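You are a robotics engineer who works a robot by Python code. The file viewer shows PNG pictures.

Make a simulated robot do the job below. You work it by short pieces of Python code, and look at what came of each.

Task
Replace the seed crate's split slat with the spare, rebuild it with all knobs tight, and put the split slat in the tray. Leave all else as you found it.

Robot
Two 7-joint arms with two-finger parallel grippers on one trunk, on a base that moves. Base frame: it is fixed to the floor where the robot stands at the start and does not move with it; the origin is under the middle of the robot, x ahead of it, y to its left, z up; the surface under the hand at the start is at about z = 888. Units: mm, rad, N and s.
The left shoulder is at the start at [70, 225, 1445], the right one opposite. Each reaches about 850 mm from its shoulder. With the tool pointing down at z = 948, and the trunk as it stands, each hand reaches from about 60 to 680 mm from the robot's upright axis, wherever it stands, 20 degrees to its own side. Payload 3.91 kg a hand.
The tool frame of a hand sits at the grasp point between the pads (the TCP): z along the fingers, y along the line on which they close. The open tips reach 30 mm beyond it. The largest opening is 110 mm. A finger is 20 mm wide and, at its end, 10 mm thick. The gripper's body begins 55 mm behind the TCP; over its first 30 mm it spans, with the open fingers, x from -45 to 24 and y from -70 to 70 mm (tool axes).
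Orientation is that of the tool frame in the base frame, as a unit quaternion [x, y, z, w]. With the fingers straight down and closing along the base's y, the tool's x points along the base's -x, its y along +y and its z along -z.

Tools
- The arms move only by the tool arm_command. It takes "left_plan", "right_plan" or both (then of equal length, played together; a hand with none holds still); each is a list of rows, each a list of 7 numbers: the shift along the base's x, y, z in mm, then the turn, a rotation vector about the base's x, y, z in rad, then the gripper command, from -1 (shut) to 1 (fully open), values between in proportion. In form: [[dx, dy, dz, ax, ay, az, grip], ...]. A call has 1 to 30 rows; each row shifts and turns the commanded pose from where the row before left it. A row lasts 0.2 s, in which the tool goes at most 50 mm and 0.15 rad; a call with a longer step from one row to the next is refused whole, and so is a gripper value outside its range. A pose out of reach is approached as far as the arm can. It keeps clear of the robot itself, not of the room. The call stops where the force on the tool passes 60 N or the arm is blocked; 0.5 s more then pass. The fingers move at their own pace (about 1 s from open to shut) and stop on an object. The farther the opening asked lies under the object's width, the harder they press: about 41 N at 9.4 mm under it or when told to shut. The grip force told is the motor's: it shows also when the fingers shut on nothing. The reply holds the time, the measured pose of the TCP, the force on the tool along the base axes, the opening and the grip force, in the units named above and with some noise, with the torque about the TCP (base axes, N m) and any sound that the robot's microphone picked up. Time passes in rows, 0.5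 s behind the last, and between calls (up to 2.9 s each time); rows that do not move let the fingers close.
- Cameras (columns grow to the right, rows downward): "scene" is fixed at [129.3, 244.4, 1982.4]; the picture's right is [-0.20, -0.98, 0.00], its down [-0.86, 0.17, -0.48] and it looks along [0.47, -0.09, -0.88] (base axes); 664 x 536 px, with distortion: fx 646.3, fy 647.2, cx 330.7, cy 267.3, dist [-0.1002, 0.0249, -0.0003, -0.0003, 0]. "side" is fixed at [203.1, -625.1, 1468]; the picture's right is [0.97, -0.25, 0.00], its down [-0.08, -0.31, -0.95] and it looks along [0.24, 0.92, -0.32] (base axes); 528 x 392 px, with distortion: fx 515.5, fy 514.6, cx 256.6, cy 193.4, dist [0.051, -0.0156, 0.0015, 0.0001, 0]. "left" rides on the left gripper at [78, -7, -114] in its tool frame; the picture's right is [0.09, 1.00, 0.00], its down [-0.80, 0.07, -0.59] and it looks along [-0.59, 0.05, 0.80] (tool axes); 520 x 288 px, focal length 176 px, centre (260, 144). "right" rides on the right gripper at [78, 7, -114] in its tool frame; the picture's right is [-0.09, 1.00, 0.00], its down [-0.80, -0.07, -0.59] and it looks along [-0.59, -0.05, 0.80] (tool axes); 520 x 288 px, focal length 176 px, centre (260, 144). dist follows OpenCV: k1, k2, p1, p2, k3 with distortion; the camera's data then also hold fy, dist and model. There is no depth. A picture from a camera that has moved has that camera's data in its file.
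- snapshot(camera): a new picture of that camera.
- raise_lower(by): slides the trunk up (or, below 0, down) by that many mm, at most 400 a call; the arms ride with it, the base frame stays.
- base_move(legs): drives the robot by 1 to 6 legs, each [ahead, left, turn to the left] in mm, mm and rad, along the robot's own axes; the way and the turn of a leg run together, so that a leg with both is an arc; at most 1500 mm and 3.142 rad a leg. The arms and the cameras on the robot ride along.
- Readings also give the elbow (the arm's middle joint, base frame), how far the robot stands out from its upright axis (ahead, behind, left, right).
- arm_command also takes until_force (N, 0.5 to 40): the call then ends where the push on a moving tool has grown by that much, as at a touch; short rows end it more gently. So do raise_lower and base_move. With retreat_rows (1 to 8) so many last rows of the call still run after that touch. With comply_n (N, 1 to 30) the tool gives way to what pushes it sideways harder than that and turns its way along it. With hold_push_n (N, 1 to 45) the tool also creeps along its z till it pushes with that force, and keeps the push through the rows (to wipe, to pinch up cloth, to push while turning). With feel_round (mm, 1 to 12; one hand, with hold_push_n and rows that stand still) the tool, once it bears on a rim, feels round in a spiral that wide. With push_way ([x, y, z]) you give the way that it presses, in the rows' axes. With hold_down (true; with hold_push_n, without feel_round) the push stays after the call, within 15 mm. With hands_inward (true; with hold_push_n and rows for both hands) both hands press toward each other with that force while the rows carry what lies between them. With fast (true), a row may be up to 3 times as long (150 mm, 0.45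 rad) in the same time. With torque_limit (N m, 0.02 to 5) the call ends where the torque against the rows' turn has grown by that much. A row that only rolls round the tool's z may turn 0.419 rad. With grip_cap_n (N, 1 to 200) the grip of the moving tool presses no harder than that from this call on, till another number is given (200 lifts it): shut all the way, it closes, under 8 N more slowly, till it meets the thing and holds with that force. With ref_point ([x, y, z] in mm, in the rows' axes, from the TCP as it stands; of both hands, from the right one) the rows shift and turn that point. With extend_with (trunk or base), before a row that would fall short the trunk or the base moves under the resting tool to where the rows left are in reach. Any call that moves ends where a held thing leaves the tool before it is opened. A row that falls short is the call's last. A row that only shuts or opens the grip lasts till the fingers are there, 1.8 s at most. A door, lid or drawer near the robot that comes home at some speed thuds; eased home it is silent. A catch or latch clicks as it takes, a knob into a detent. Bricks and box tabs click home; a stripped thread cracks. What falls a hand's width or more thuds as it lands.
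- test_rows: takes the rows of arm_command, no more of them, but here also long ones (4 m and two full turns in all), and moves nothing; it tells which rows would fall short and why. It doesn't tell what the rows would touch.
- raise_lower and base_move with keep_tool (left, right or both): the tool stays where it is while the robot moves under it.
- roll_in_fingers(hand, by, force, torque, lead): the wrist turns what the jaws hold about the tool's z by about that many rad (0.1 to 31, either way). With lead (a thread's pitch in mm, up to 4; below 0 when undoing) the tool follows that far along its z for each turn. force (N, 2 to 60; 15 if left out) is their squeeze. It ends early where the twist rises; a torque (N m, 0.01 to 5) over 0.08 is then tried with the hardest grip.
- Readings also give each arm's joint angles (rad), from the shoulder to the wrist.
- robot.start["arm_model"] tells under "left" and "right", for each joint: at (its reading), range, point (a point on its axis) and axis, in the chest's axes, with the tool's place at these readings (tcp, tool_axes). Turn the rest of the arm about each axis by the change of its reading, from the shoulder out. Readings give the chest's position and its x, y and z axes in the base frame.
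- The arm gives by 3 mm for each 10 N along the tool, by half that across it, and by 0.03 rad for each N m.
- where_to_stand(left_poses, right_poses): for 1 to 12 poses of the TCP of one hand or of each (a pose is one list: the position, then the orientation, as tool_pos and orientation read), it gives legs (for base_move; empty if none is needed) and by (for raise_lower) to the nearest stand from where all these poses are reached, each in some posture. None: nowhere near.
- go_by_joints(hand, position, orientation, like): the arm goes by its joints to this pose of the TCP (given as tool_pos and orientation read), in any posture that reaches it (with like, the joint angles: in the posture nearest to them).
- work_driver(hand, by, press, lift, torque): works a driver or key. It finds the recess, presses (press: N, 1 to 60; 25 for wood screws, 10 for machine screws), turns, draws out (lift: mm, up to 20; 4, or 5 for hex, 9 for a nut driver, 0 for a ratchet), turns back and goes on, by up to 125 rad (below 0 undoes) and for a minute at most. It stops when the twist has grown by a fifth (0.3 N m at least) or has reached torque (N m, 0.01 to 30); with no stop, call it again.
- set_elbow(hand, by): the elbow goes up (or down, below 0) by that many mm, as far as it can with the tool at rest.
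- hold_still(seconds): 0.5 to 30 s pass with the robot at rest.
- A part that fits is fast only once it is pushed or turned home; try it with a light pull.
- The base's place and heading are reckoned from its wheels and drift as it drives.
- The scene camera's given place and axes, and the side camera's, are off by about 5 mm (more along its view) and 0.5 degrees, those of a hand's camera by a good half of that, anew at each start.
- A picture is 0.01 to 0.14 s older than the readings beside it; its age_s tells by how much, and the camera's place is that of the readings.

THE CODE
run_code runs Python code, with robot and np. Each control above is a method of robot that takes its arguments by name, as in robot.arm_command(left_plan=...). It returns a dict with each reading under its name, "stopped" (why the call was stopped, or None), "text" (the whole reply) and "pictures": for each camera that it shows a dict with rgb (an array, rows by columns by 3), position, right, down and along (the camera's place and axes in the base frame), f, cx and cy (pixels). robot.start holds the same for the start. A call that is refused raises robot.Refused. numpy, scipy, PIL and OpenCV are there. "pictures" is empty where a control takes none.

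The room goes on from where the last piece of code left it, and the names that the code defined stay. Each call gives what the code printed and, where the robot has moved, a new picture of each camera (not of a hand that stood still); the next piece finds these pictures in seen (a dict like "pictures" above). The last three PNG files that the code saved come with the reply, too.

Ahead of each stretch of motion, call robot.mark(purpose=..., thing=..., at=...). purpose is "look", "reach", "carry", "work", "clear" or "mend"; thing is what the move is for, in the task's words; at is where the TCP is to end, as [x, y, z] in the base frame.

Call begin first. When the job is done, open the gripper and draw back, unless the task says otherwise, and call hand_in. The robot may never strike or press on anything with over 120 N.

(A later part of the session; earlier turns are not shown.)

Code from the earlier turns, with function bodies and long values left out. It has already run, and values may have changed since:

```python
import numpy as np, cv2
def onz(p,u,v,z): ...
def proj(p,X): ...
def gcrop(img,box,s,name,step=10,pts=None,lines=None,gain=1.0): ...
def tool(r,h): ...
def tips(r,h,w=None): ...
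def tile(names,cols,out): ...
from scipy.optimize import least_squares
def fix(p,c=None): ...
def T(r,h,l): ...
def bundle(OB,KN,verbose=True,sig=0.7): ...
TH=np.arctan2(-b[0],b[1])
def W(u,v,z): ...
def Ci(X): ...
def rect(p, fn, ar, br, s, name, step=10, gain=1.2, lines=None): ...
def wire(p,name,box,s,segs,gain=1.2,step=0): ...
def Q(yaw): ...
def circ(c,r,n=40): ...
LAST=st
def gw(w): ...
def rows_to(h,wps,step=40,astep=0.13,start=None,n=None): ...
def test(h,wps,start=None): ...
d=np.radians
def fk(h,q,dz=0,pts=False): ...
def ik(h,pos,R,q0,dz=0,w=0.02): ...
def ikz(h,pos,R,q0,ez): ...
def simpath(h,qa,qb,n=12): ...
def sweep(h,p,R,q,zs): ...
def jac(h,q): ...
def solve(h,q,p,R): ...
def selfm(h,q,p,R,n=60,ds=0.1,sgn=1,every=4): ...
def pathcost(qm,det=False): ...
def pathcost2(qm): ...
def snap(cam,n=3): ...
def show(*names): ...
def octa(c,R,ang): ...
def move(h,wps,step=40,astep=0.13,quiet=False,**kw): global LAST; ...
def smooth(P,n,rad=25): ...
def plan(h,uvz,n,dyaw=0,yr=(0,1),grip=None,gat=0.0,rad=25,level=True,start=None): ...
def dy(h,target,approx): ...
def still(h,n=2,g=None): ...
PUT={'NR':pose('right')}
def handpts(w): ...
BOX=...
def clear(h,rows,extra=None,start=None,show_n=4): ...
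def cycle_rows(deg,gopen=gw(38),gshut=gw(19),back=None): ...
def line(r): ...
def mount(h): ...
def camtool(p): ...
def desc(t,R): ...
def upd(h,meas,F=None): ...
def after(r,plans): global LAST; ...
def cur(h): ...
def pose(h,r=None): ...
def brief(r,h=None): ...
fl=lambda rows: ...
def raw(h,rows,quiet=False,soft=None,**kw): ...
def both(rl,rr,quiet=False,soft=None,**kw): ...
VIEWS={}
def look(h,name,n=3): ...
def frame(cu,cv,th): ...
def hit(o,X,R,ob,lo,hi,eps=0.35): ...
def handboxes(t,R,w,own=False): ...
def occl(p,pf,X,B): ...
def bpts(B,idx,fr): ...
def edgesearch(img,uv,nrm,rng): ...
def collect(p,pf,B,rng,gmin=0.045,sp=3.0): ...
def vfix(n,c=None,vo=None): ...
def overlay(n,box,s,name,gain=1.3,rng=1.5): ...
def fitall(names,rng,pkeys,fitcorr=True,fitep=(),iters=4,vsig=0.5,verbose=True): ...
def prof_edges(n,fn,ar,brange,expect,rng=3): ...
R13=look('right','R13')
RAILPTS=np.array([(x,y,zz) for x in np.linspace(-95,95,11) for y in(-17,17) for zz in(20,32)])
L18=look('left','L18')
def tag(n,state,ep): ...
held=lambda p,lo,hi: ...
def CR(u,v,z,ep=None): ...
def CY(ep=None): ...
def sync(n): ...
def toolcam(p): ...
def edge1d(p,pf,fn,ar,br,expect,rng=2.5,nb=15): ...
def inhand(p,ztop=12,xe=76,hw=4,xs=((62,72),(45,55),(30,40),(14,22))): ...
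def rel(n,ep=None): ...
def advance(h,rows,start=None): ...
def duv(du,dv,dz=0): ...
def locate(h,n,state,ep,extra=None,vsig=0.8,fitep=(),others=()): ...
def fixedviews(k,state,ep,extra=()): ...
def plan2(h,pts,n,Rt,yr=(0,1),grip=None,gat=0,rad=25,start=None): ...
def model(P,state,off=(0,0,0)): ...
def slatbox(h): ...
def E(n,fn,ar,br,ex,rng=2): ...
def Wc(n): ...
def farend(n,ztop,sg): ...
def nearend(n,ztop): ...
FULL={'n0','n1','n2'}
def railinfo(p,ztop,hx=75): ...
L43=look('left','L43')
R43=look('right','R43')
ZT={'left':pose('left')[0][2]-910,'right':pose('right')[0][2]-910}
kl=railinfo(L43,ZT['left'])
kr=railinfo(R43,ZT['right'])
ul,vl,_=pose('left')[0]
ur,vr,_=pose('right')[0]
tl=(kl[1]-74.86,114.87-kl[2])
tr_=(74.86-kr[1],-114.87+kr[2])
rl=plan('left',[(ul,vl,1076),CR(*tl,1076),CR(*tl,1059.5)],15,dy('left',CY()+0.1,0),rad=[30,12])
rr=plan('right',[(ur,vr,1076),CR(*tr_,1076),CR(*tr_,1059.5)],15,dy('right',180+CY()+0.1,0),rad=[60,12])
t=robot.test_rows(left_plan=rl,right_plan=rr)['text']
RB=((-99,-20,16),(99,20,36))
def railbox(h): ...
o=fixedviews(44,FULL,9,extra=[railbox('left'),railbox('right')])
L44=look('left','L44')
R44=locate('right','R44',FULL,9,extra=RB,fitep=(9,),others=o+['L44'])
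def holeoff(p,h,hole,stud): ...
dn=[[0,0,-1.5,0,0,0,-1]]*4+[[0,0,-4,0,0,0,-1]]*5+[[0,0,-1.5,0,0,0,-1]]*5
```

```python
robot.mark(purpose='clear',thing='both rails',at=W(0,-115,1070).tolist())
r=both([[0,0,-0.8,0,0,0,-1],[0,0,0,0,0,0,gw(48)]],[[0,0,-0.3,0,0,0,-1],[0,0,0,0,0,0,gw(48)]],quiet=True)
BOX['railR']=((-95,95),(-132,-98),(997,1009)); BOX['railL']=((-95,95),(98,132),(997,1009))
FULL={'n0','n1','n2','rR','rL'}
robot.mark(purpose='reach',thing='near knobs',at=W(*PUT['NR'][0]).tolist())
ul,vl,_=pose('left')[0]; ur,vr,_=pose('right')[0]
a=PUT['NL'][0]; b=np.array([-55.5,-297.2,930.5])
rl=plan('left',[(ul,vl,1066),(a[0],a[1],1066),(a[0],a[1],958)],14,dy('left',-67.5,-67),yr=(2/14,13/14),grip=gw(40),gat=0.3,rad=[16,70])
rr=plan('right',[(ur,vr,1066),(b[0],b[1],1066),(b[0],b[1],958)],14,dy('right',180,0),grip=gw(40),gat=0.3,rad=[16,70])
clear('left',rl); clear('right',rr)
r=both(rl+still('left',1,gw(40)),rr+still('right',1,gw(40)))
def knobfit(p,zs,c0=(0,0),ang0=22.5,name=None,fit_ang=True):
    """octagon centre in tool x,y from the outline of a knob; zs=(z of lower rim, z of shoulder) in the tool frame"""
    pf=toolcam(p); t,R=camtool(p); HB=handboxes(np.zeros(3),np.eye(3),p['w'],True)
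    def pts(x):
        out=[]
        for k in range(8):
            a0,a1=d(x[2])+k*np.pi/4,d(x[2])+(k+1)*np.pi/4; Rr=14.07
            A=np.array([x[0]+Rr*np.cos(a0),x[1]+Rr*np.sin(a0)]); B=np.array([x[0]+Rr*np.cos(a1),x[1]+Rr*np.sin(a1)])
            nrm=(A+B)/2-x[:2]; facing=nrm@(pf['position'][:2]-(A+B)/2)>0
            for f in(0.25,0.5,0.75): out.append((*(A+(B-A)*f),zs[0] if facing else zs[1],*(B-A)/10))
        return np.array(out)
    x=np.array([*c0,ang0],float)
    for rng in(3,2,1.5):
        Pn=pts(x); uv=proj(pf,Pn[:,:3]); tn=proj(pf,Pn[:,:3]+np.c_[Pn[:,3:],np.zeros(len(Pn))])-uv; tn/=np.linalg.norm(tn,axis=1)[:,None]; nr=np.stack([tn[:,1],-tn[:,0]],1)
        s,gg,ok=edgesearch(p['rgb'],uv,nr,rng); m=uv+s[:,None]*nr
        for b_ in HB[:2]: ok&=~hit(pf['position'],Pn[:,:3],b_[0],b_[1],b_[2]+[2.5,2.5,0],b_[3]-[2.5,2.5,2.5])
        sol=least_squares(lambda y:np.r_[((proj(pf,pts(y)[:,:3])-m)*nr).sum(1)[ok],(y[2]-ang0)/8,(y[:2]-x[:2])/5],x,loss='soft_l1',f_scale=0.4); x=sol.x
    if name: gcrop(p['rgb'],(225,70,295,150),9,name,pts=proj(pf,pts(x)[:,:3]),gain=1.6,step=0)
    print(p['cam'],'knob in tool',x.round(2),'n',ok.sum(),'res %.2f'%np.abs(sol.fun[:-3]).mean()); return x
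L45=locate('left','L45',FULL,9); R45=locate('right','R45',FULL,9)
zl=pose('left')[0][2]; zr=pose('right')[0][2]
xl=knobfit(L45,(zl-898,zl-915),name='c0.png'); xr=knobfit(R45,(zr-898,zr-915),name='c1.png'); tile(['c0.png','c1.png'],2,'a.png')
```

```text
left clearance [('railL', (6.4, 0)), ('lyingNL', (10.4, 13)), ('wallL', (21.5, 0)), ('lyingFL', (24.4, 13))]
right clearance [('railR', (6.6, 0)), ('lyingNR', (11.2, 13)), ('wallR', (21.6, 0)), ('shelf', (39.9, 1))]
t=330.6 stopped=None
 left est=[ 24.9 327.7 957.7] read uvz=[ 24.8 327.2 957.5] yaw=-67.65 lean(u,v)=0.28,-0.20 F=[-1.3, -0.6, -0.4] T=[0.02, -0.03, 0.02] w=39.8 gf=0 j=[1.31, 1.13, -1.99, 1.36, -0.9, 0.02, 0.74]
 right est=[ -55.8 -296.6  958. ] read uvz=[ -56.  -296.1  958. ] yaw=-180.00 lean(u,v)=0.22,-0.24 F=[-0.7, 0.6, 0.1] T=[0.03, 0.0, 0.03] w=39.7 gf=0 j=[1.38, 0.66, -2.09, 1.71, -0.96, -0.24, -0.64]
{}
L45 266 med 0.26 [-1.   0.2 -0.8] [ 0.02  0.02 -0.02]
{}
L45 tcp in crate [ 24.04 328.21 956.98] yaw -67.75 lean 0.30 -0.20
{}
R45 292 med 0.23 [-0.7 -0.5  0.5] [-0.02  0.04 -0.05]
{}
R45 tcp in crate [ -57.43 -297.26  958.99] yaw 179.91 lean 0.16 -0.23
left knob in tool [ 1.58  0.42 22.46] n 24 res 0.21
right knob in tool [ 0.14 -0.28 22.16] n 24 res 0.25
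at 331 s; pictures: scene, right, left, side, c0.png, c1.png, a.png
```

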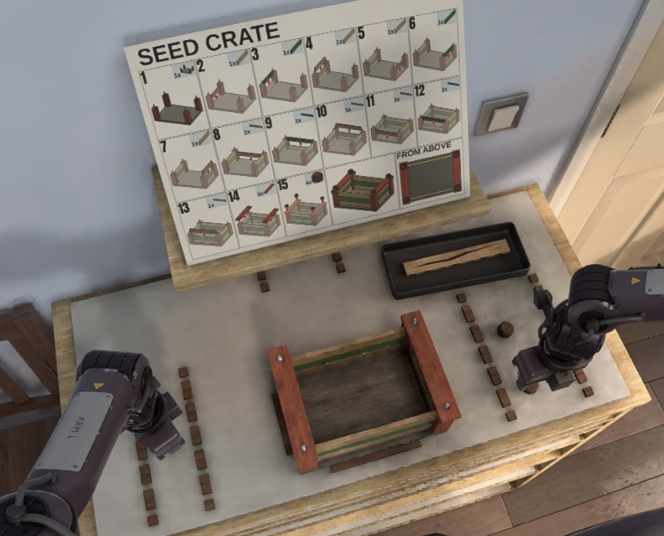

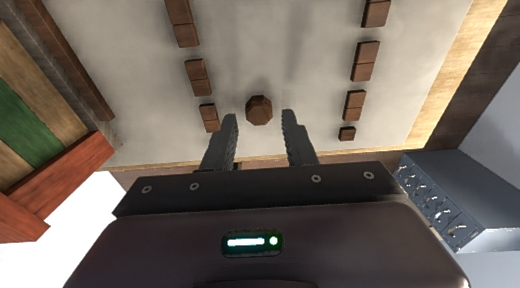

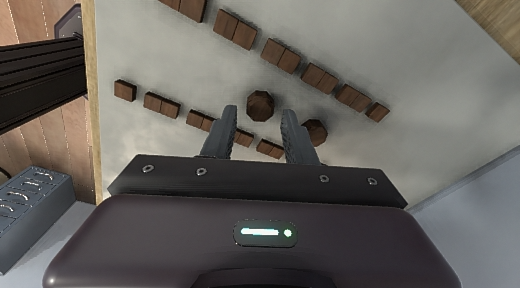

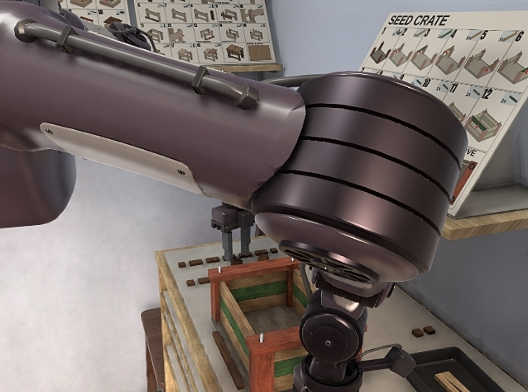

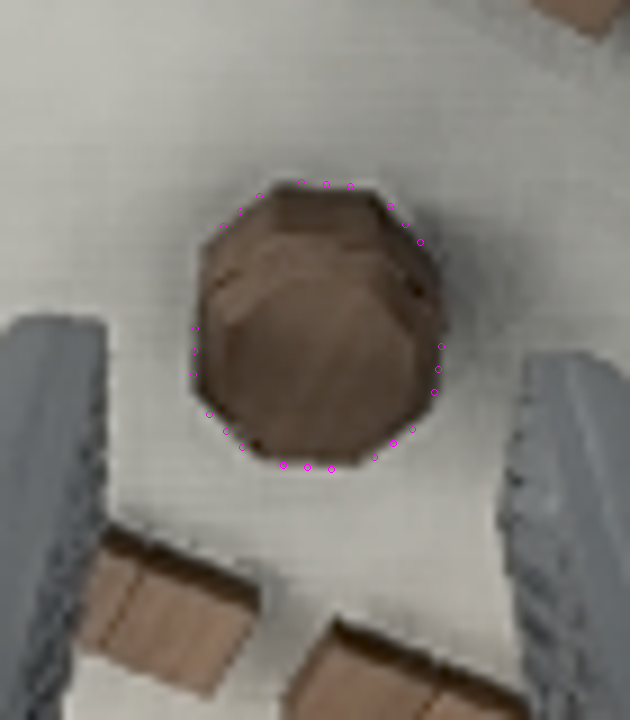

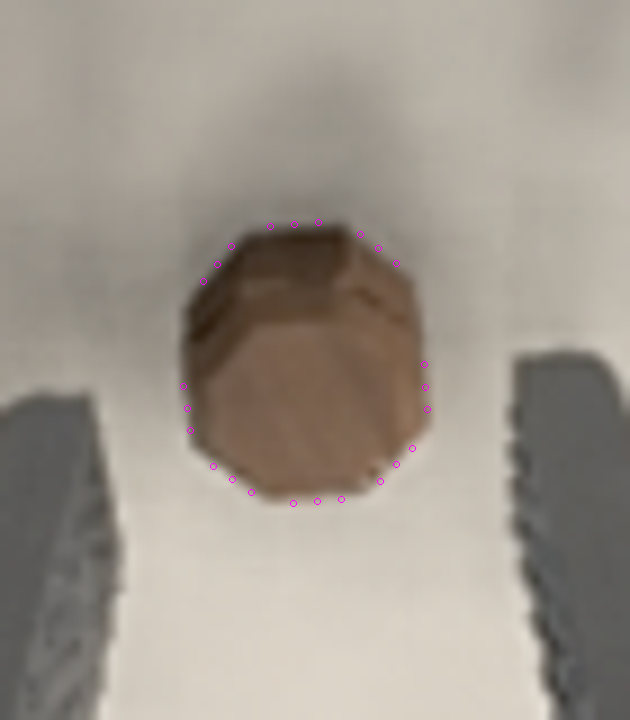

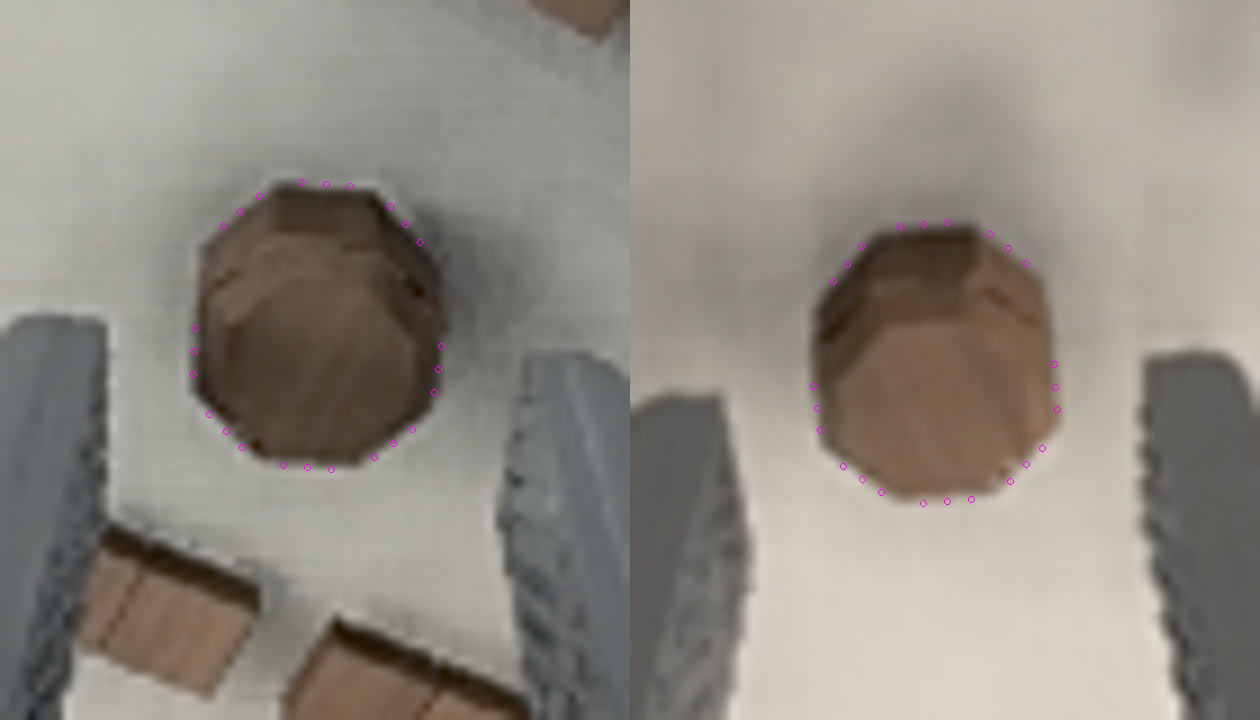

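```python
def knobworld(h,x):
    p,R,_=cur(h); return Ci(p+R.apply([x[0],x[1],p[2]-906]))
a=knobworld('left',xl); b=knobworld('right',xr); print(a,b)
r=both(plan('left',[(a[0],a[1],930.5)],4,0)+still('left',1),plan('right',[(b[0],b[1],930.5)],4,0)+still('right',1),quiet=True)
assert all(np.linalg.norm(r[h+'_contact_force'])<5 for h in('left','right'))
r=both(still('left',2,-1),still('right',2,-1))
L46=locate('left','L46',FULL,9); R46=locate('right','R46',FULL,9)
KZ={h:pose(h)[0][2]-898 for h in('left','right')}
KX={'left':knobfit(L46,(KZ['left'],KZ['left']-17),name='c0.png'),'right':knobfit(R46,(KZ['right'],KZ['right']-17),name='c1.png')}; tile(['c0.png','c1.png'],2,'a.png'); print(KZ)
def overstud(h,su,sv,yaw):
    off=Q(d(yaw)).apply([KX[h][0],KX[h][1],0]); t=CR(su*74.86,sv*114.87,0); return t[0]-off[0],t[1]-off[1]
robot.mark(purpose='carry',thing='near knobs',at=W(*CR(-74.86,-114.87,1044)).tolist())
BOX.pop('lyingNL'); BOX.pop('lyingNR')
KPTS=np.array([(14*np.cos(t),14*np.sin(t),z) for t in np.arange(8)*np.pi/4 for z in(13,33)])
ul,vl,_=pose('left')[0]; ur,vr,_=pose('right')[0]
tl=overstud('left',-1,1,-22.5); tr_=overstud('right',-1,-1,292.5)
rl=plan('left',[(ul,vl,1075),(*tl,1075),(*tl,1059)],16,dy('left',-22.5,45),yr=(1/16,15/16),rad=[70,12]); rr=plan('right',[(ur,vr,1075),(*tr_,1075),(*tr_,1059)],16,dy('right',292.5,112),yr=(1/16,15/16),rad=[70,12])
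clear('left',rl,extra=KPTS); clear('right',rr,extra=KPTS); t=robot.test_rows(left_plan=rl,right_plan=rr)['text']; print(t)
assert 'every row' in t
r=both(rl+still('left',1),rr+still('right',1))
KB=((-17,-17,9),(17,17,36))
o=fixedviews(47,FULL,10)
L47=look('left','L47'); tag('L47',FULL,10); L47['extra']=held(L47,*KB)
R47=locate('right','R47',FULL,10,extra=KB,fitep=(10,),others=o+['L47']); 
def knoboff(n,su,sv):
    h=VIEWS[n]['cam']; tt,A=rel(n); k=tt+A@np.array([KX[h][0],KX[h][1],KZ[h]]); e=np.array([su*74.86,sv*114.87])-k[:2]
    print(h,'knob bottom',k.round(2),'to move',e.round(2)); return e
el=knoboff('L47',-1,1); er=knoboff('R47',-1,-1); sync('L47')
```

```text
[ 24.38091733 329.90801981 905.99413231] [ -56.54981538 -296.97361722  906.00023017]
t=332.6 stopped=None
 left est=[ 24.7 329.9 930.6] read uvz=[ 25.9 329.7 931. ] yaw=-67.65 lean(u,v)=-0.21,0.30 F=[-0.5, 0.1, -0.1] T=[0.0, 0.02, 0.0] w=25.7 gf=41 j=[1.25, 1.06, -2.0, 1.27, -0.85, 0.04, 0.73]
 right est=[ -56.5 -297.3  930.4] read uvz=[ -56.8 -298.9  930.1] yaw=-180.00 lean(u,v)=-0.34,0.01 F=[0.1, -0.1, 1.8] T=[0.0, 0.0, 0.0] w=25.6 gf=41 j=[1.32, 0.62, -2.1, 1.62, -0.9, -0.24, -0.68]
{}
L46 287 med 0.20 [ 0.2  0.1 -0.3] [ 0.01 -0.01 -0.  ]
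{}
L46 tcp in crate [ 24.93 329.79 930.22] yaw -67.74 lean -0.19 0.34
{}
R46 248 med 0.18 [-0.4 -1.  -0.2] [-0.03  0.01 -0.01]
{}
R46 tcp in crate [ -57.47 -298.57  930.22] yaw 179.91 lean -0.29 0.01
left knob in tool [ 0.05 -0.2  21.37] n 18 res 0.35
right knob in tool [ 0.11 -0.04 18.68] n 18 res 0.33
{'left': np.float64(32.220218433892), 'right': np.float64(32.21687790810756)}
left clearance [('knobNL', (9.4, 15)), ('railL', (17.0, 15)), ('postNL', (28.0, 15)), ('wallL', (28.1, 15))]
right clearance [('knobNR', (9.4, 15)), ('railR', (17.0, 15)), ('postNR', (28.0, 15)), ('wallR', (28.1, 15))]
every row is in reach
t=336.2 stopped=None
 left est=[ -74.1  115.5 1059.1] read uvz=[ -73.9  115.7 1059.1] yaw=-22.65 lean(u,v)=0.00,0.00 F=[0.5, -0.2, 0.5] T=[0.02, 0.01, 0.01] w=25.7 gf=41 j=[1.44, 1.05, -1.86, 2.12, -1.25, -0.27, 2.29]
 right est=[ -73.5 -114.  1058.2] read uvz=[ -72.4 -113.  1057.3] yaw=-67.65 lean(u,v)=-0.48,-0.07 F=[0.0, 0.8, 1.0] T=[0.0, -0.02, -0.02] w=25.6 gf=41 j=[1.7, 0.11, -2.11, 1.79, -1.03, 0.02, -1.97]
{}
R47 440 med 0.27 [ 0.8  1.1 -0.6] [0.01 0.01 0.02]
S47 330 med 0.14  
D47 550 med 0.20  
L47 588 med 0.19 [0.8 0.2 0. ] [ 0.03 -0.01  0.03]
{10: array([-0.77, -0.15, -0.1 ])}
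R47 tcp in crate [ -72.8  -113.22 1057.72] yaw -67.52 lean -0.48 -0.04
L47 tcp in crate [ -73.96  115.18 1059.5 ] yaw -22.54 lean -0.07 0.07
left knob bottom [ -74.12  115.06 1027.28] to move [-0.74 -0.19]
R47 tcp in crate [ -72.8  -113.22 1057.72] yaw -67.52 lean -0.48 -0.04
right knob bottom [ -73.14 -113.16 1025.5 ] to move [-1.72 -1.71]
at 336 s; pictures: scene, right, left, side, c0.png, c1.png, a.png
```

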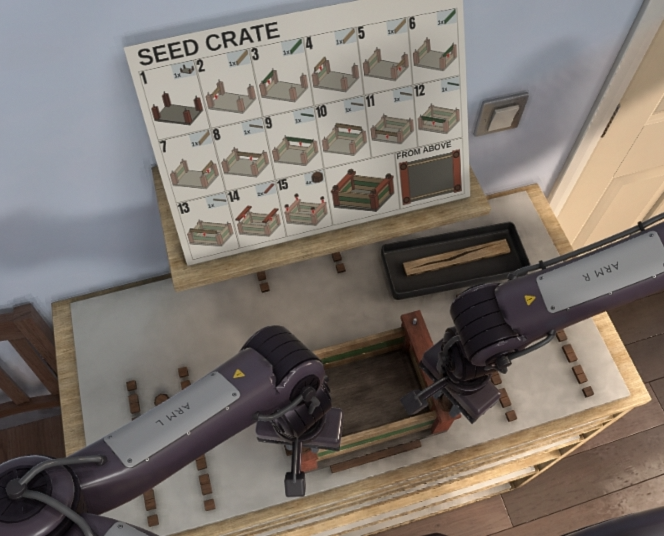

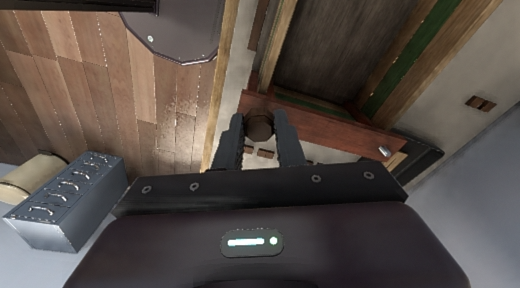

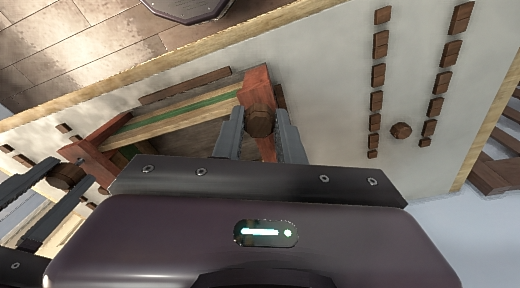

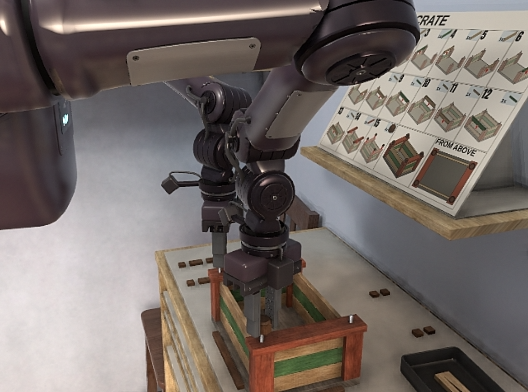

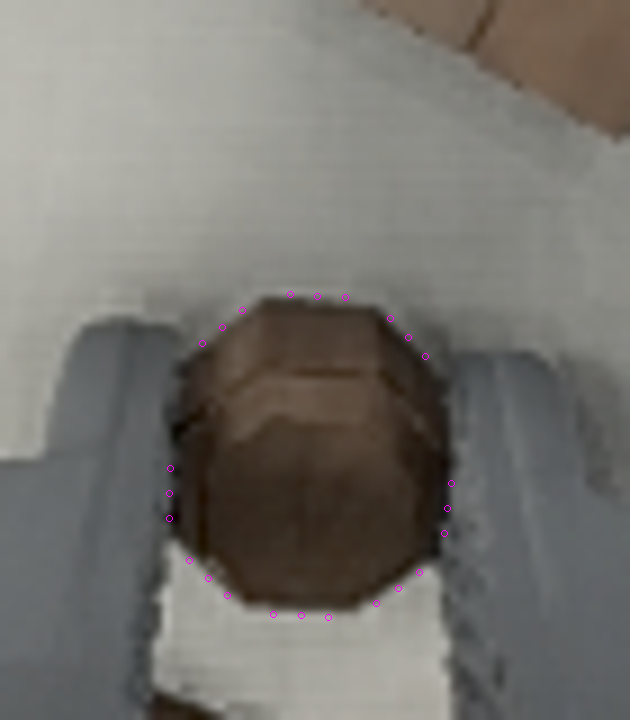

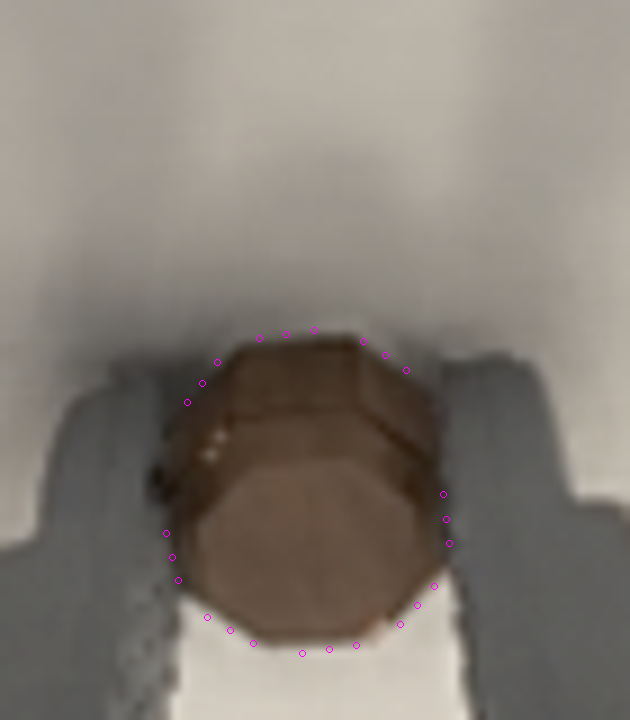

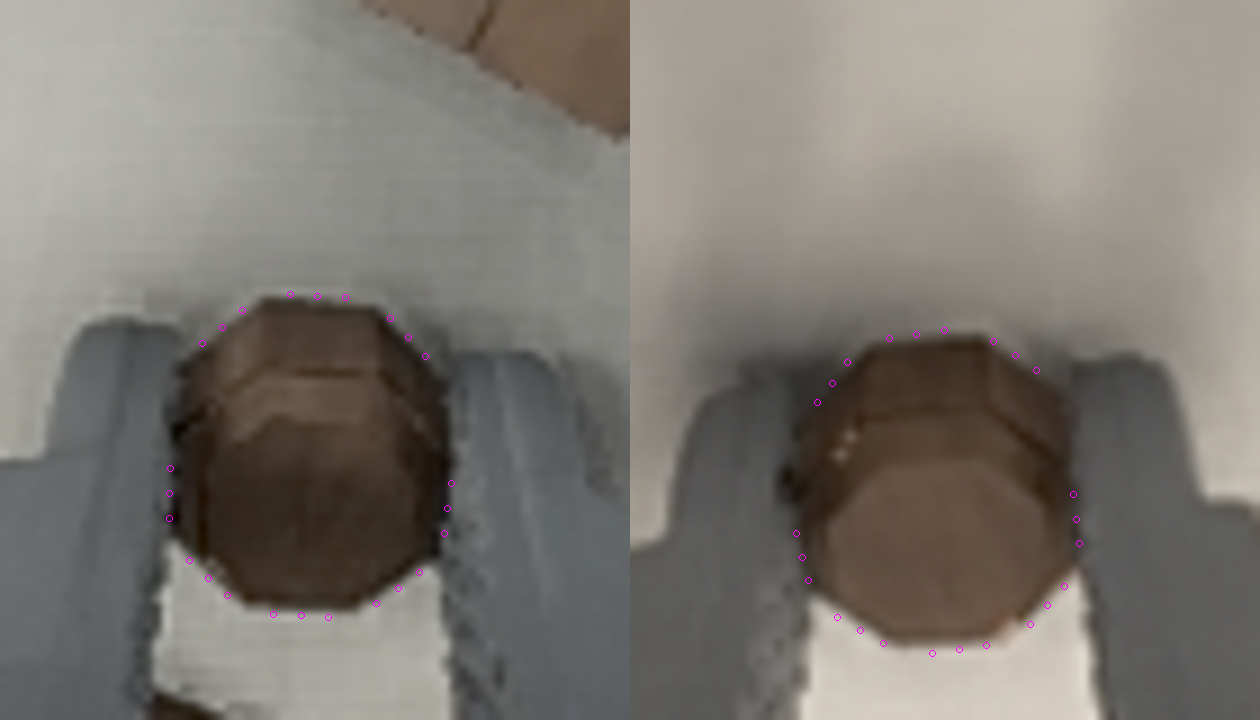

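```python
def lev(h,f=0.6):
    z=cur(h)[1].as_matrix()[:,2]; return f*np.cross(z,[0,0,-1])
r=both([[*duv(*el,-2.5),0,0,0,-1]]+still('left',1),[[*duv(*(er*0.9),-0.8),*lev('right'),-1]]+still('right',1),quiet=True)
L48=locate('left','L48',FULL,10,extra=KB); R48=locate('right','R48',FULL,10,extra=KB)
el=knoboff('L48',-1,1); er=knoboff('R48',-1,-1)
dn=[[0,0,-1.5,0,0,0,-1]]*13
f=lambda e:e*0.7 if np.linalg.norm(e)>0.4 else e*0
r=both([[*duv(*f(el),-0.7),0,0,0,-1]]+dn,[[*duv(*f(er),-0.7),0,0,0,-1]]+dn,until_force=4)
```

```text
{}
L48 589 med 0.20 [-0.1 -0.5 -0.5] [ 0.02  0.02 -0.04]
{}
L48 tcp in crate [ -75.03  114.42 1056.5 ] yaw -22.55 lean 0.07 0.02
{}
R48 436 med 0.27 [ 0.2 -0.7 -0. ] [-0.05 -0.   -0.01]
{}
R48 tcp in crate [ -74.44 -115.92 1056.96] yaw -67.59 lean 0.11 0.29
L48 tcp in crate [ -75.03  114.42 1056.5 ] yaw -22.55 lean 0.07 0.02
left knob bottom [ -75.11  114.26 1024.28] to move [0.25 0.61]
R48 tcp in crate [ -74.44 -115.92 1056.96] yaw -67.59 lean 0.11 0.29
right knob bottom [ -74.45 -115.66 1024.75] to move [-0.41  0.79]
t=339.3 stopped=stopped in row 6 (left hand): the force on the tool changed by as much as was asked; the commanded pose now lies on the row's line, as far along as the tool got
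 left est=[ -74.3  115.1 1052.7] read uvz=[ -75.1  114.6 1052.7] yaw=-22.76 lean(u,v)=0.11,-0.03 F=[0.1, 0.6, 0.6] T=[0.02, -0.01, 0.02] w=25.7 gf=41 j=[1.42, 1.04, -1.87, 2.11, -1.23, -0.28, 2.28]
 right est=[ -74.5 -115.2 1051.7] read uvz=[ -74.6 -115.1 1051.7] yaw=-67.59 lean(u,v)=0.14,0.18 F=[-0.2, 0.2, 0.3] T=[0.02, 0.0, -0.05] w=25.6 gf=41 j=[1.69, 0.12, -2.12, 1.8, -1.02, -0.01, -1.97]
at 339 s; pictures: scene, right, left, side
```

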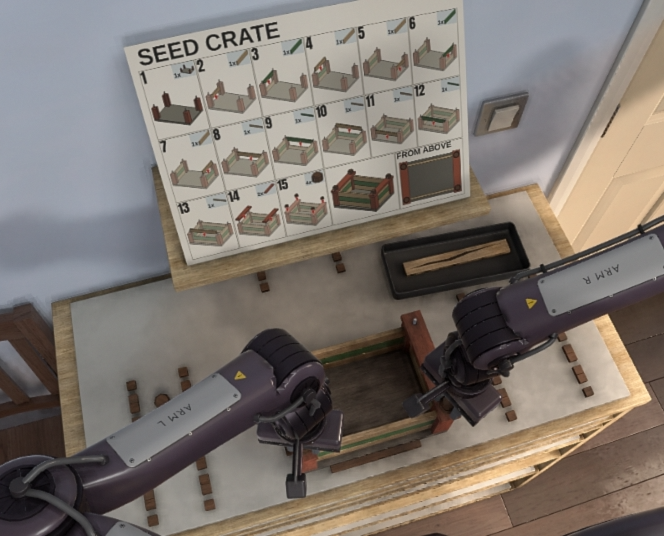

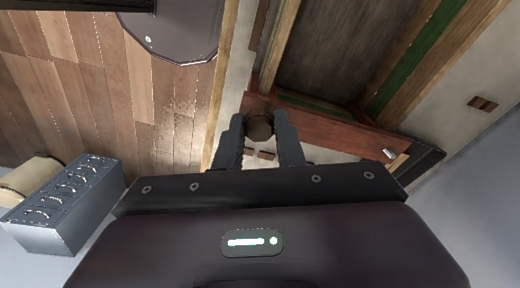

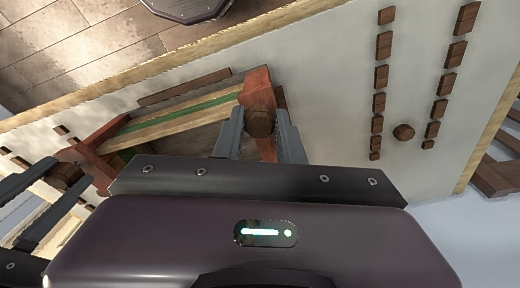

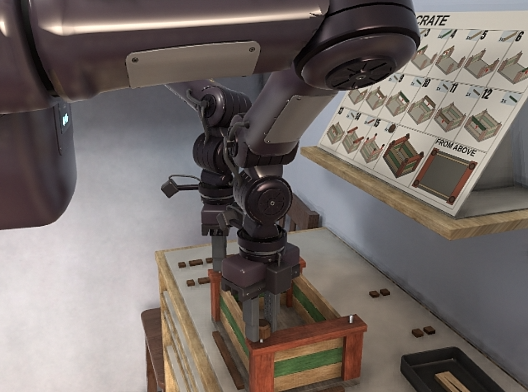

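```python
o=fixedviews(49,FULL,10)
L49=locate('left','L49',FULL,10,extra=KB); R49=locate('right','R49',FULL,10,extra=KB)
el=knoboff('L49',-1,1); er=knoboff('R49',-1,-1)
knobfit(L49,(KZ['left'],KZ['left']-17));knobfit(R49,(KZ['right'],KZ['right']-17))
rect(vfix('D49'),lambda a,b:W(*CR(-74.86+a,114.87,b)),(-25,25),(1050,995),12,'c0.png',step=5,gain=1.5);
rect(vfix('D49'),lambda a,b:W(*CR(-74.86+a,-114.87,b)),(-25,25),(1050,995),12,'c1.png',step=5,gain=1.5);
tile(['c0.png','c1.png'],2,'a.png')
gcrop(L49['rgb'],(20,140,120,220),8,'c2.png',gain=1.5); gcrop(L49['rgb'],(220,60,300,150),8,'c3.png',gain=1.5); tile(['c2.png','c3.png'],2,'b.png'); show('a.png','b.png')
```

```text
{}
L49 585 med 0.18 [ 0.  -0.2  0.4] [ 0.02 -0.01 -0.03]
{}
L49 tcp in crate [ -74.86  114.56 1052.96] yaw -22.55 lean 0.07 0.02
{}
R49 418 med 0.24 [-0.1  0.4 -0.5] [-0.02  0.02  0.01]
{}
R49 tcp in crate [ -74.95 -114.75 1051.88] yaw -67.50 lean -0.04 0.34
L49 tcp in crate [ -74.86  114.56 1052.96] yaw -22.55 lean 0.07 0.02
left knob bottom [ -74.94  114.4  1020.74] to move [0.08 0.47]
R49 tcp in crate [ -74.95 -114.75 1051.88] yaw -67.50 lean -0.04 0.34
right knob bottom [ -75.05 -114.47 1019.67] to move [ 0.19 -0.4 ]
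left knob in tool [-0.08 -0.2  20.49] n 18 res 0.26
right knob in tool [ 0.18  0.05 26.16] n 18 res 0.30
at 339 s; pictures: c3.png, a.png, b.png
```

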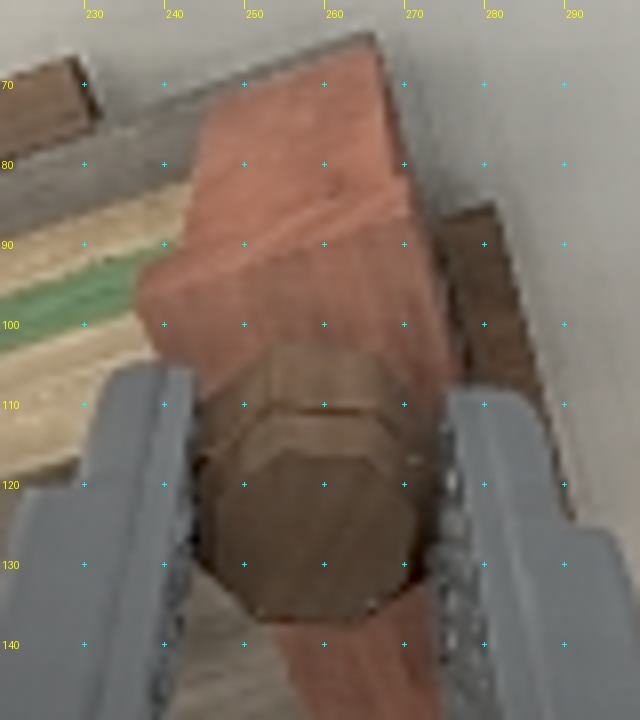

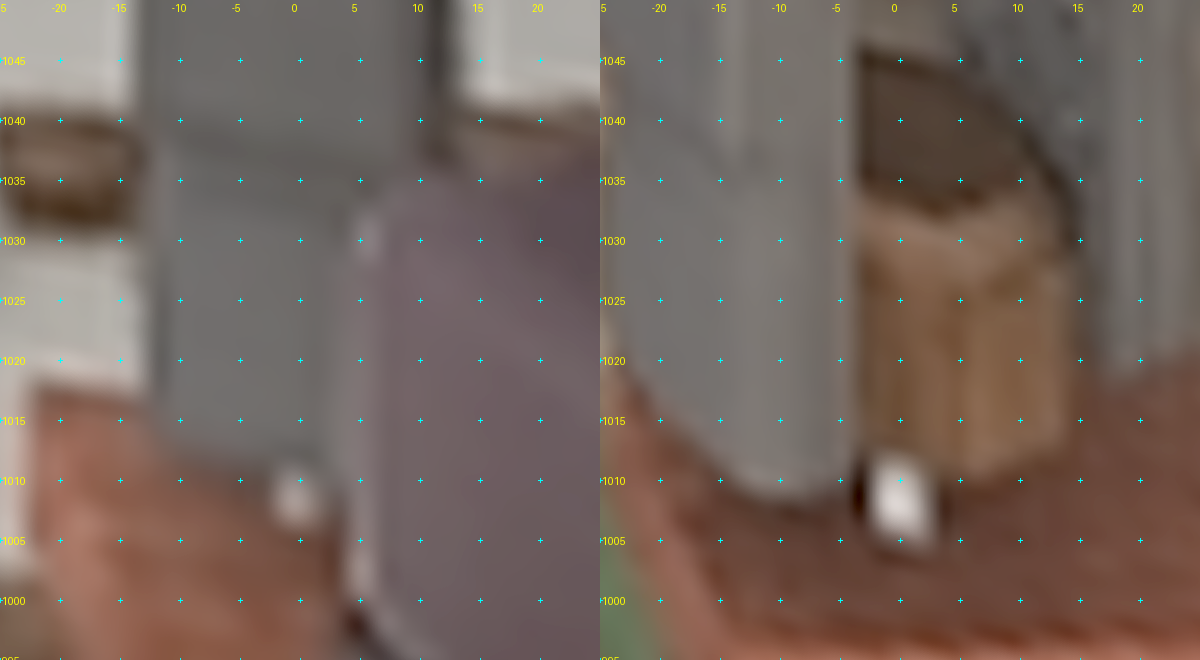

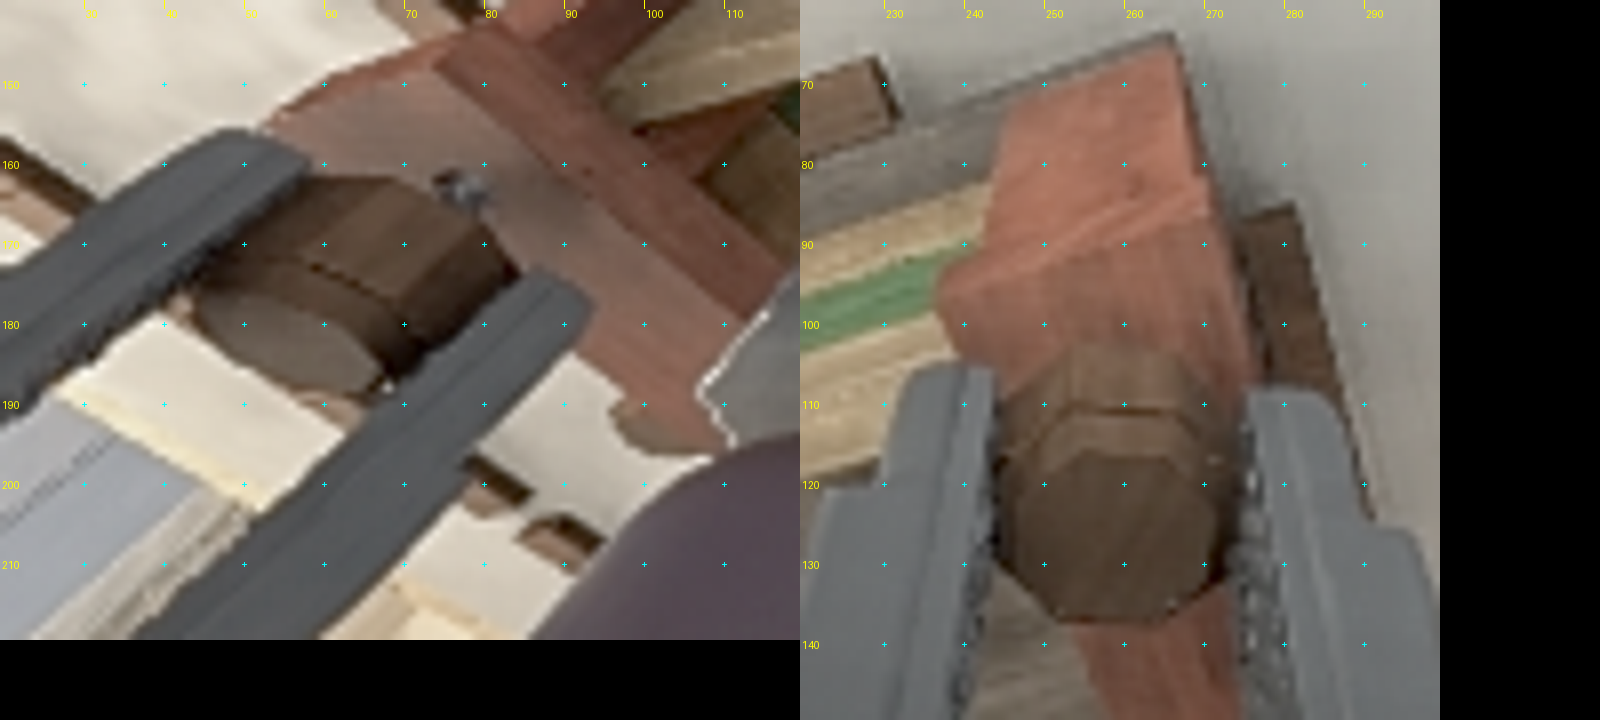

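```python
import inspect
print(line(LAST))
pl=look('left','kl50'); pr=look('right','kr50')
from PIL import Image
def up(a,box,s): return np.array(Image.fromarray(a).crop(box).resize(((box[2]-box[0])*s,(box[3]-box[1])*s),Image.BICUBIC))
Image.fromarray(np.hstack([up(pl['rgb'],(190,50,330,190),5),up(pr['rgb'],(190,50,330,190),5)])).save('/tmp/k.png')
ps=snap('side'); Image.fromarray(up(ps['rgb'],(0,0,528,392),2)).save('/tmp/s.png')
pc=snap('scene'); Image.fromarray(up(pc['rgb'],(0,0,664,536),2)).save('/tmp/c.png')
print(KX,KZ,PUT)
```

```text
l [ -75.1  114.6 1052.7] y-22.8 F[0.1, 0.6, 0.6] T0.02 w25.7 | r [ -74.6 -115.1 1051.7] y-67.6 F[-0.2, 0.2, 0.3] T-0.05 w25.6 t=339.3 stopped in row 6 (left hand): the force on the tool changed by as much as was asked; the commanded pose now lies on the row's line, as far along as the tool got
{'left': array([ 0.04993251, -0.201218  , 21.36989936]), 'right': array([ 0.11149843, -0.03823983, 18.68091223])} {'left': np.float64(32.220218433892), 'right': np.float64(32.21687790810756)} {'NR': (array([ -55.70166482, -298.07233934,  930.1       ]), np.float64(-179.88547526630123)), 'FL': (array([ 92.8457318 , 326.78042903, 929.33575168]), np.float64(-67.33279803874021)), 'FR': (array([  54.27686538, -296.43555926,  930.23360009]), np.float64(112.66730768522017)), 'railR': (array([-1.13124303e-01, -3.50640177e+02,  9.31476681e+02]), np.float64(-180.23027971226716)), 'NL': (array([ 25.07525388, 328.41200509, 932.2859549 ]), np.float64(-67.48961571269467)), 'railL': (array([4.16017626e-01, 2.10252277e+02, 9.30809969e+02]), np.float64(0.4570103018849442)), 'top': (array([-83.70449398, 397.61908021, 938.9686242 ]), np.float64(-90.35806219831393))}
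at 339 s; pictures: k.png, s.png, c.png
```

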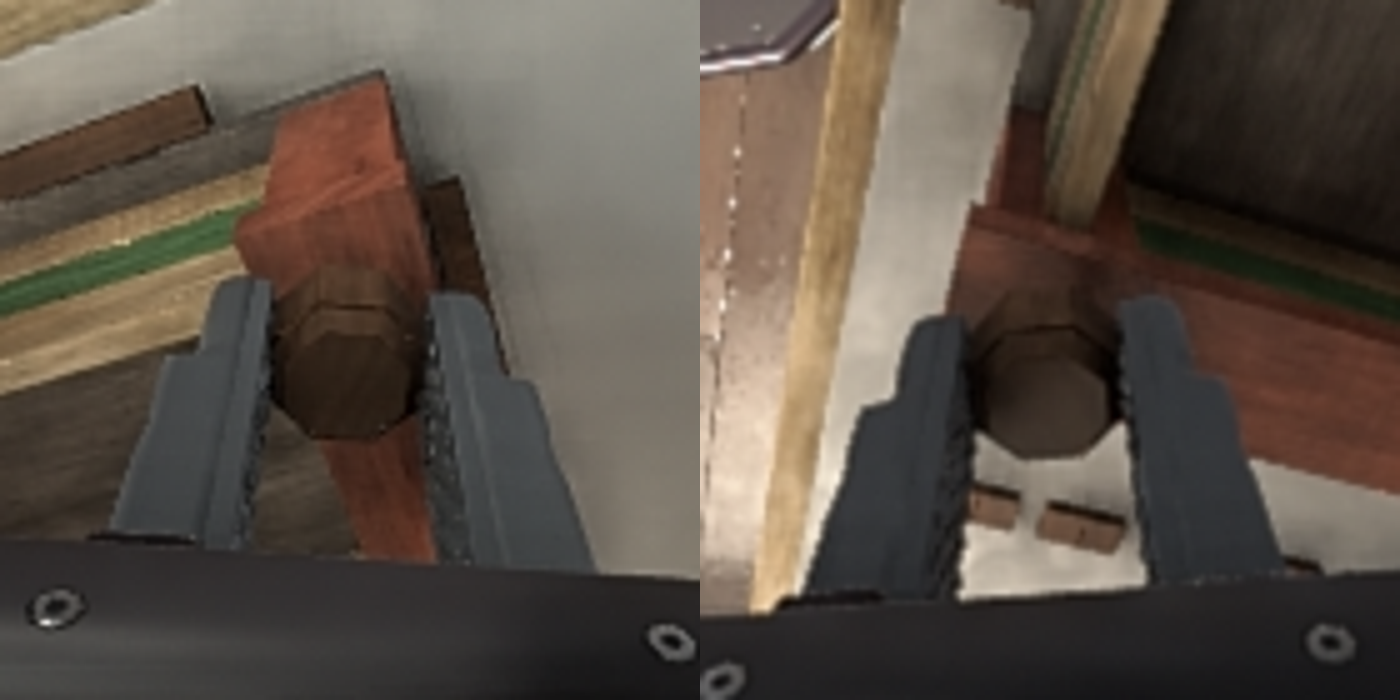

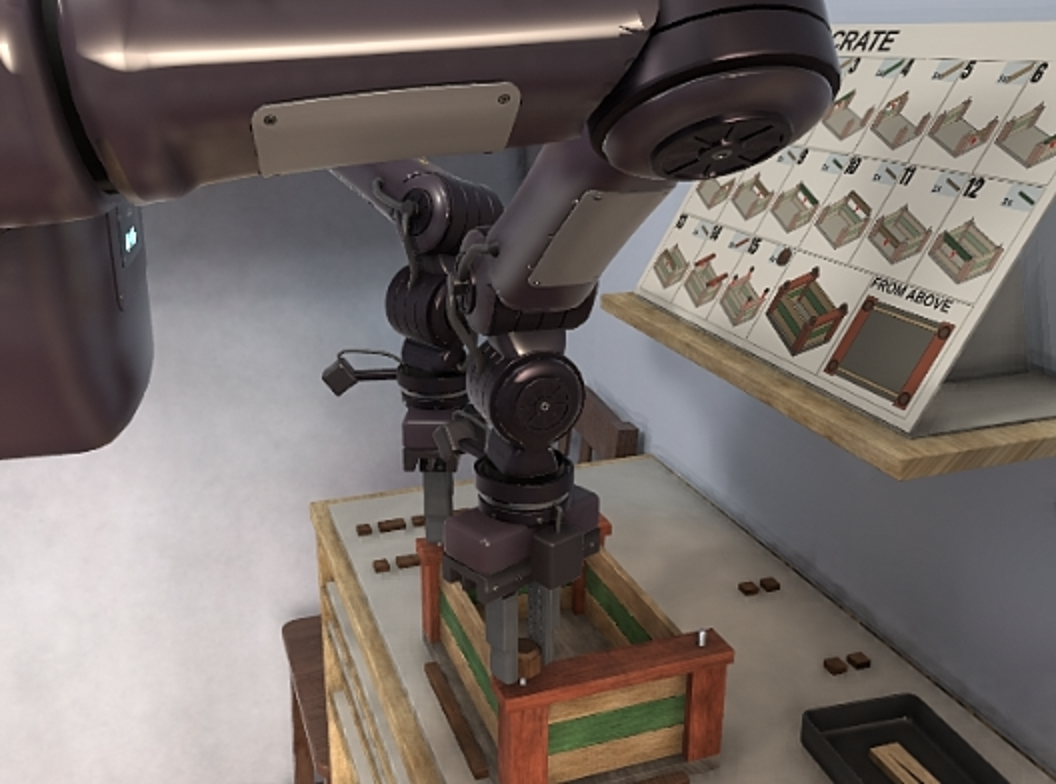

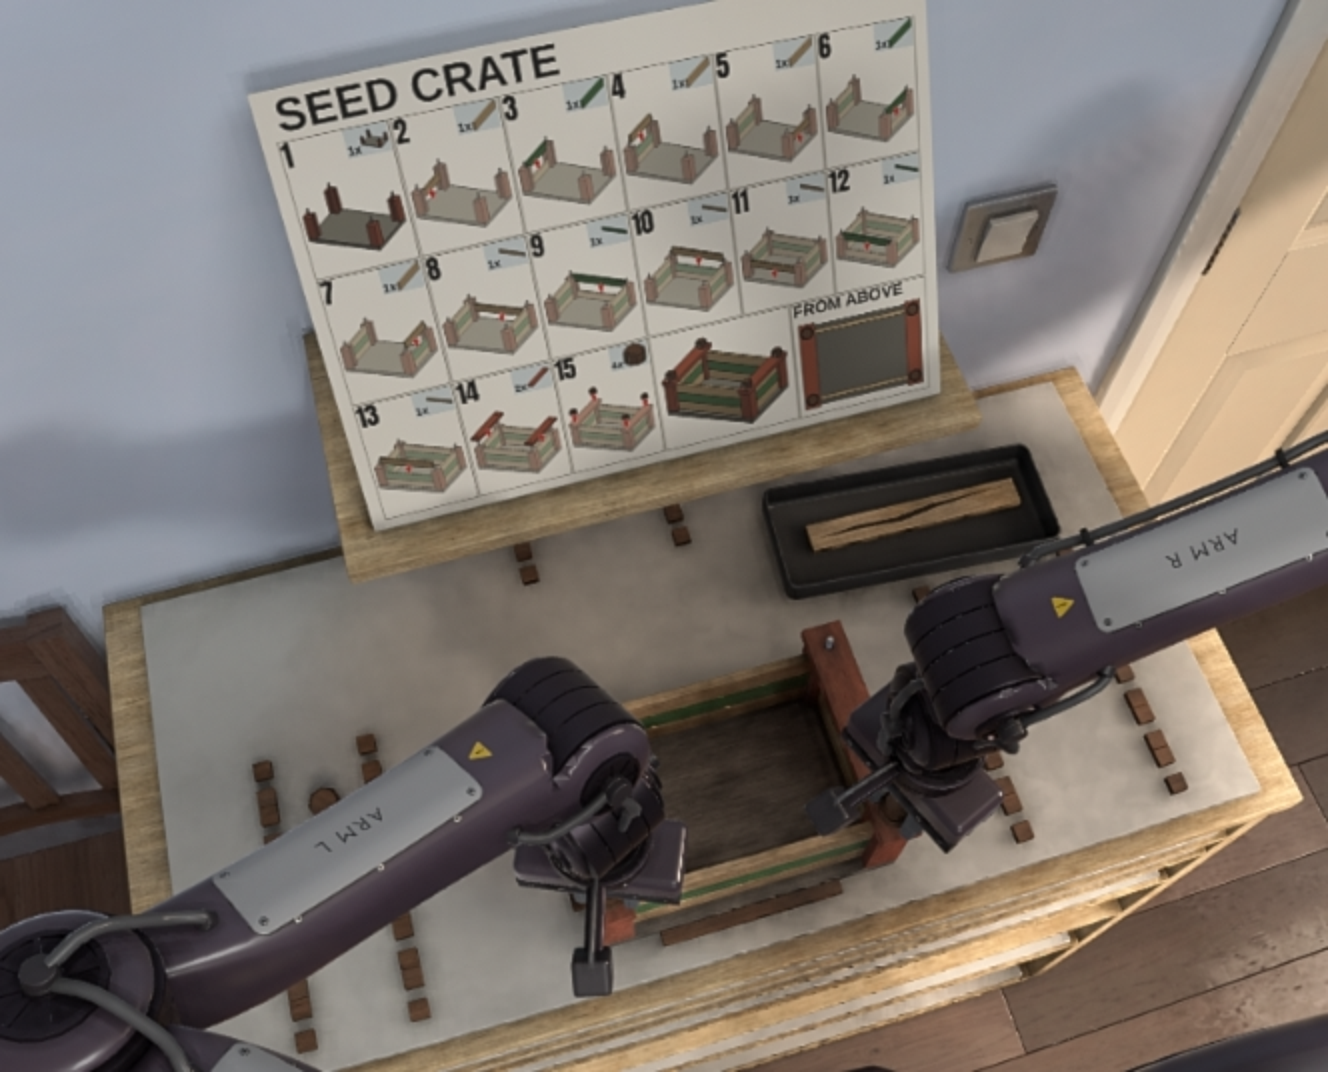

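```python
robot.mark(purpose='carry',thing='near knobs onto their studs',at=[float(x) for x in W(-74.8,115.0,1044)])
rl=[[*duv(0.08,0.5,0.3),0,0,0,-1]]+[[0,0,-2.3,0,0,0,-1]]*4
rr=[[*duv(0.19,-0.4,0.3),0,0,0,-1]]+[[0,0,-2.05,0,0,0,-1]]*4
r=both(rl,rr,until_force=6)
```

```text
t=340.6 stopped=stopped in row 4 (left hand): the force on the tool changed by as much as was asked; the commanded pose now lies on the row's line, as far along as the tool got
 left est=[ -74.4  114.7 1052.3] read uvz=[ -75.9  114.8 1052.3] yaw=-22.76 lean(u,v)=0.11,-0.03 F=[-0.3, -0.6, -0.2] T=[0.01, -0.05, -0.02] w=25.7 gf=41 j=[1.42, 1.05, -1.87, 2.11, -1.23, -0.29, 2.28]
 right est=[ -74.4 -114.8 1050.7] read uvz=[ -73.7 -115.  1050.7] yaw=-67.59 lean(u,v)=0.14,0.18 F=[-0.3, -0.3, -0.7] T=[-0.02, 0.02, -0.01] w=25.6 gf=41 j=[1.69, 0.12, -2.13, 1.8, -1.01, -0.01, -1.97]
at 341 s; pictures: scene, side
```

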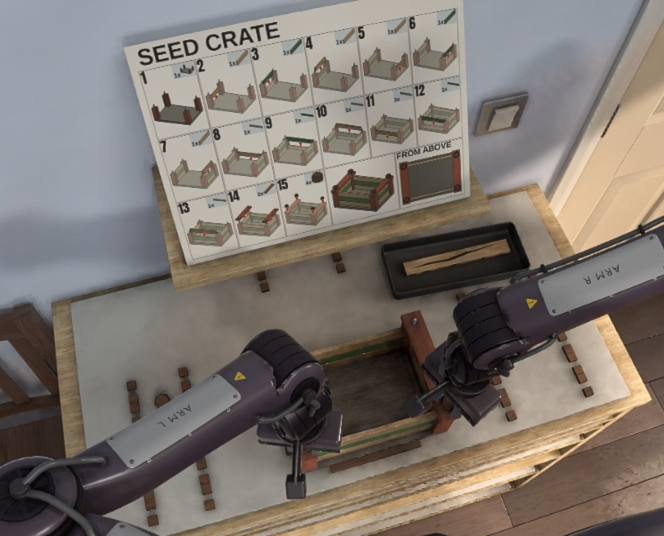

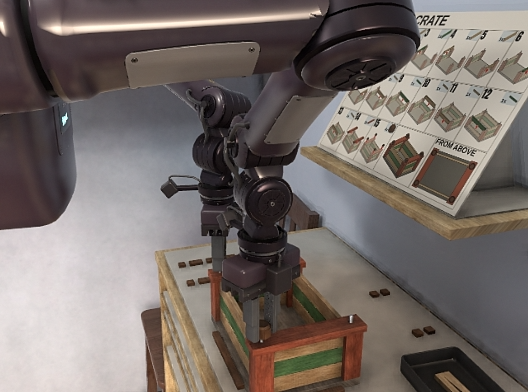

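```python
robot.mark(purpose='work',thing='near left knob onto its stud',at=[float(x) for x in W(-74.8,115.0,1044)])
r=raw('left',still('left',3),soft=[4,4,1e4],hold_push_n=8,feel_round=2.5)
```

```text
t=348.1 stopped=stopped in row 3 (left hand): it sank and bears again, or is held from two sides; the commanded pose is now the measured one
 left est=[ -74.1  117.1 1043.8] read uvz=[ -74.4  117.  1044.2] yaw=-22.87 lean(u,v)=0.03,-0.36 F=[-1.9, -3.5, 1.5] T=[0.0, 0.01, 0.0] w=25.7 gf=41 j=[1.38, 1.05, -1.86, 2.09, -1.21, -0.3, 2.24]
 | the left tool went since the first touch: [1.4, 1.8, -0.1]
at 348 s; pictures: scene, left, side
```

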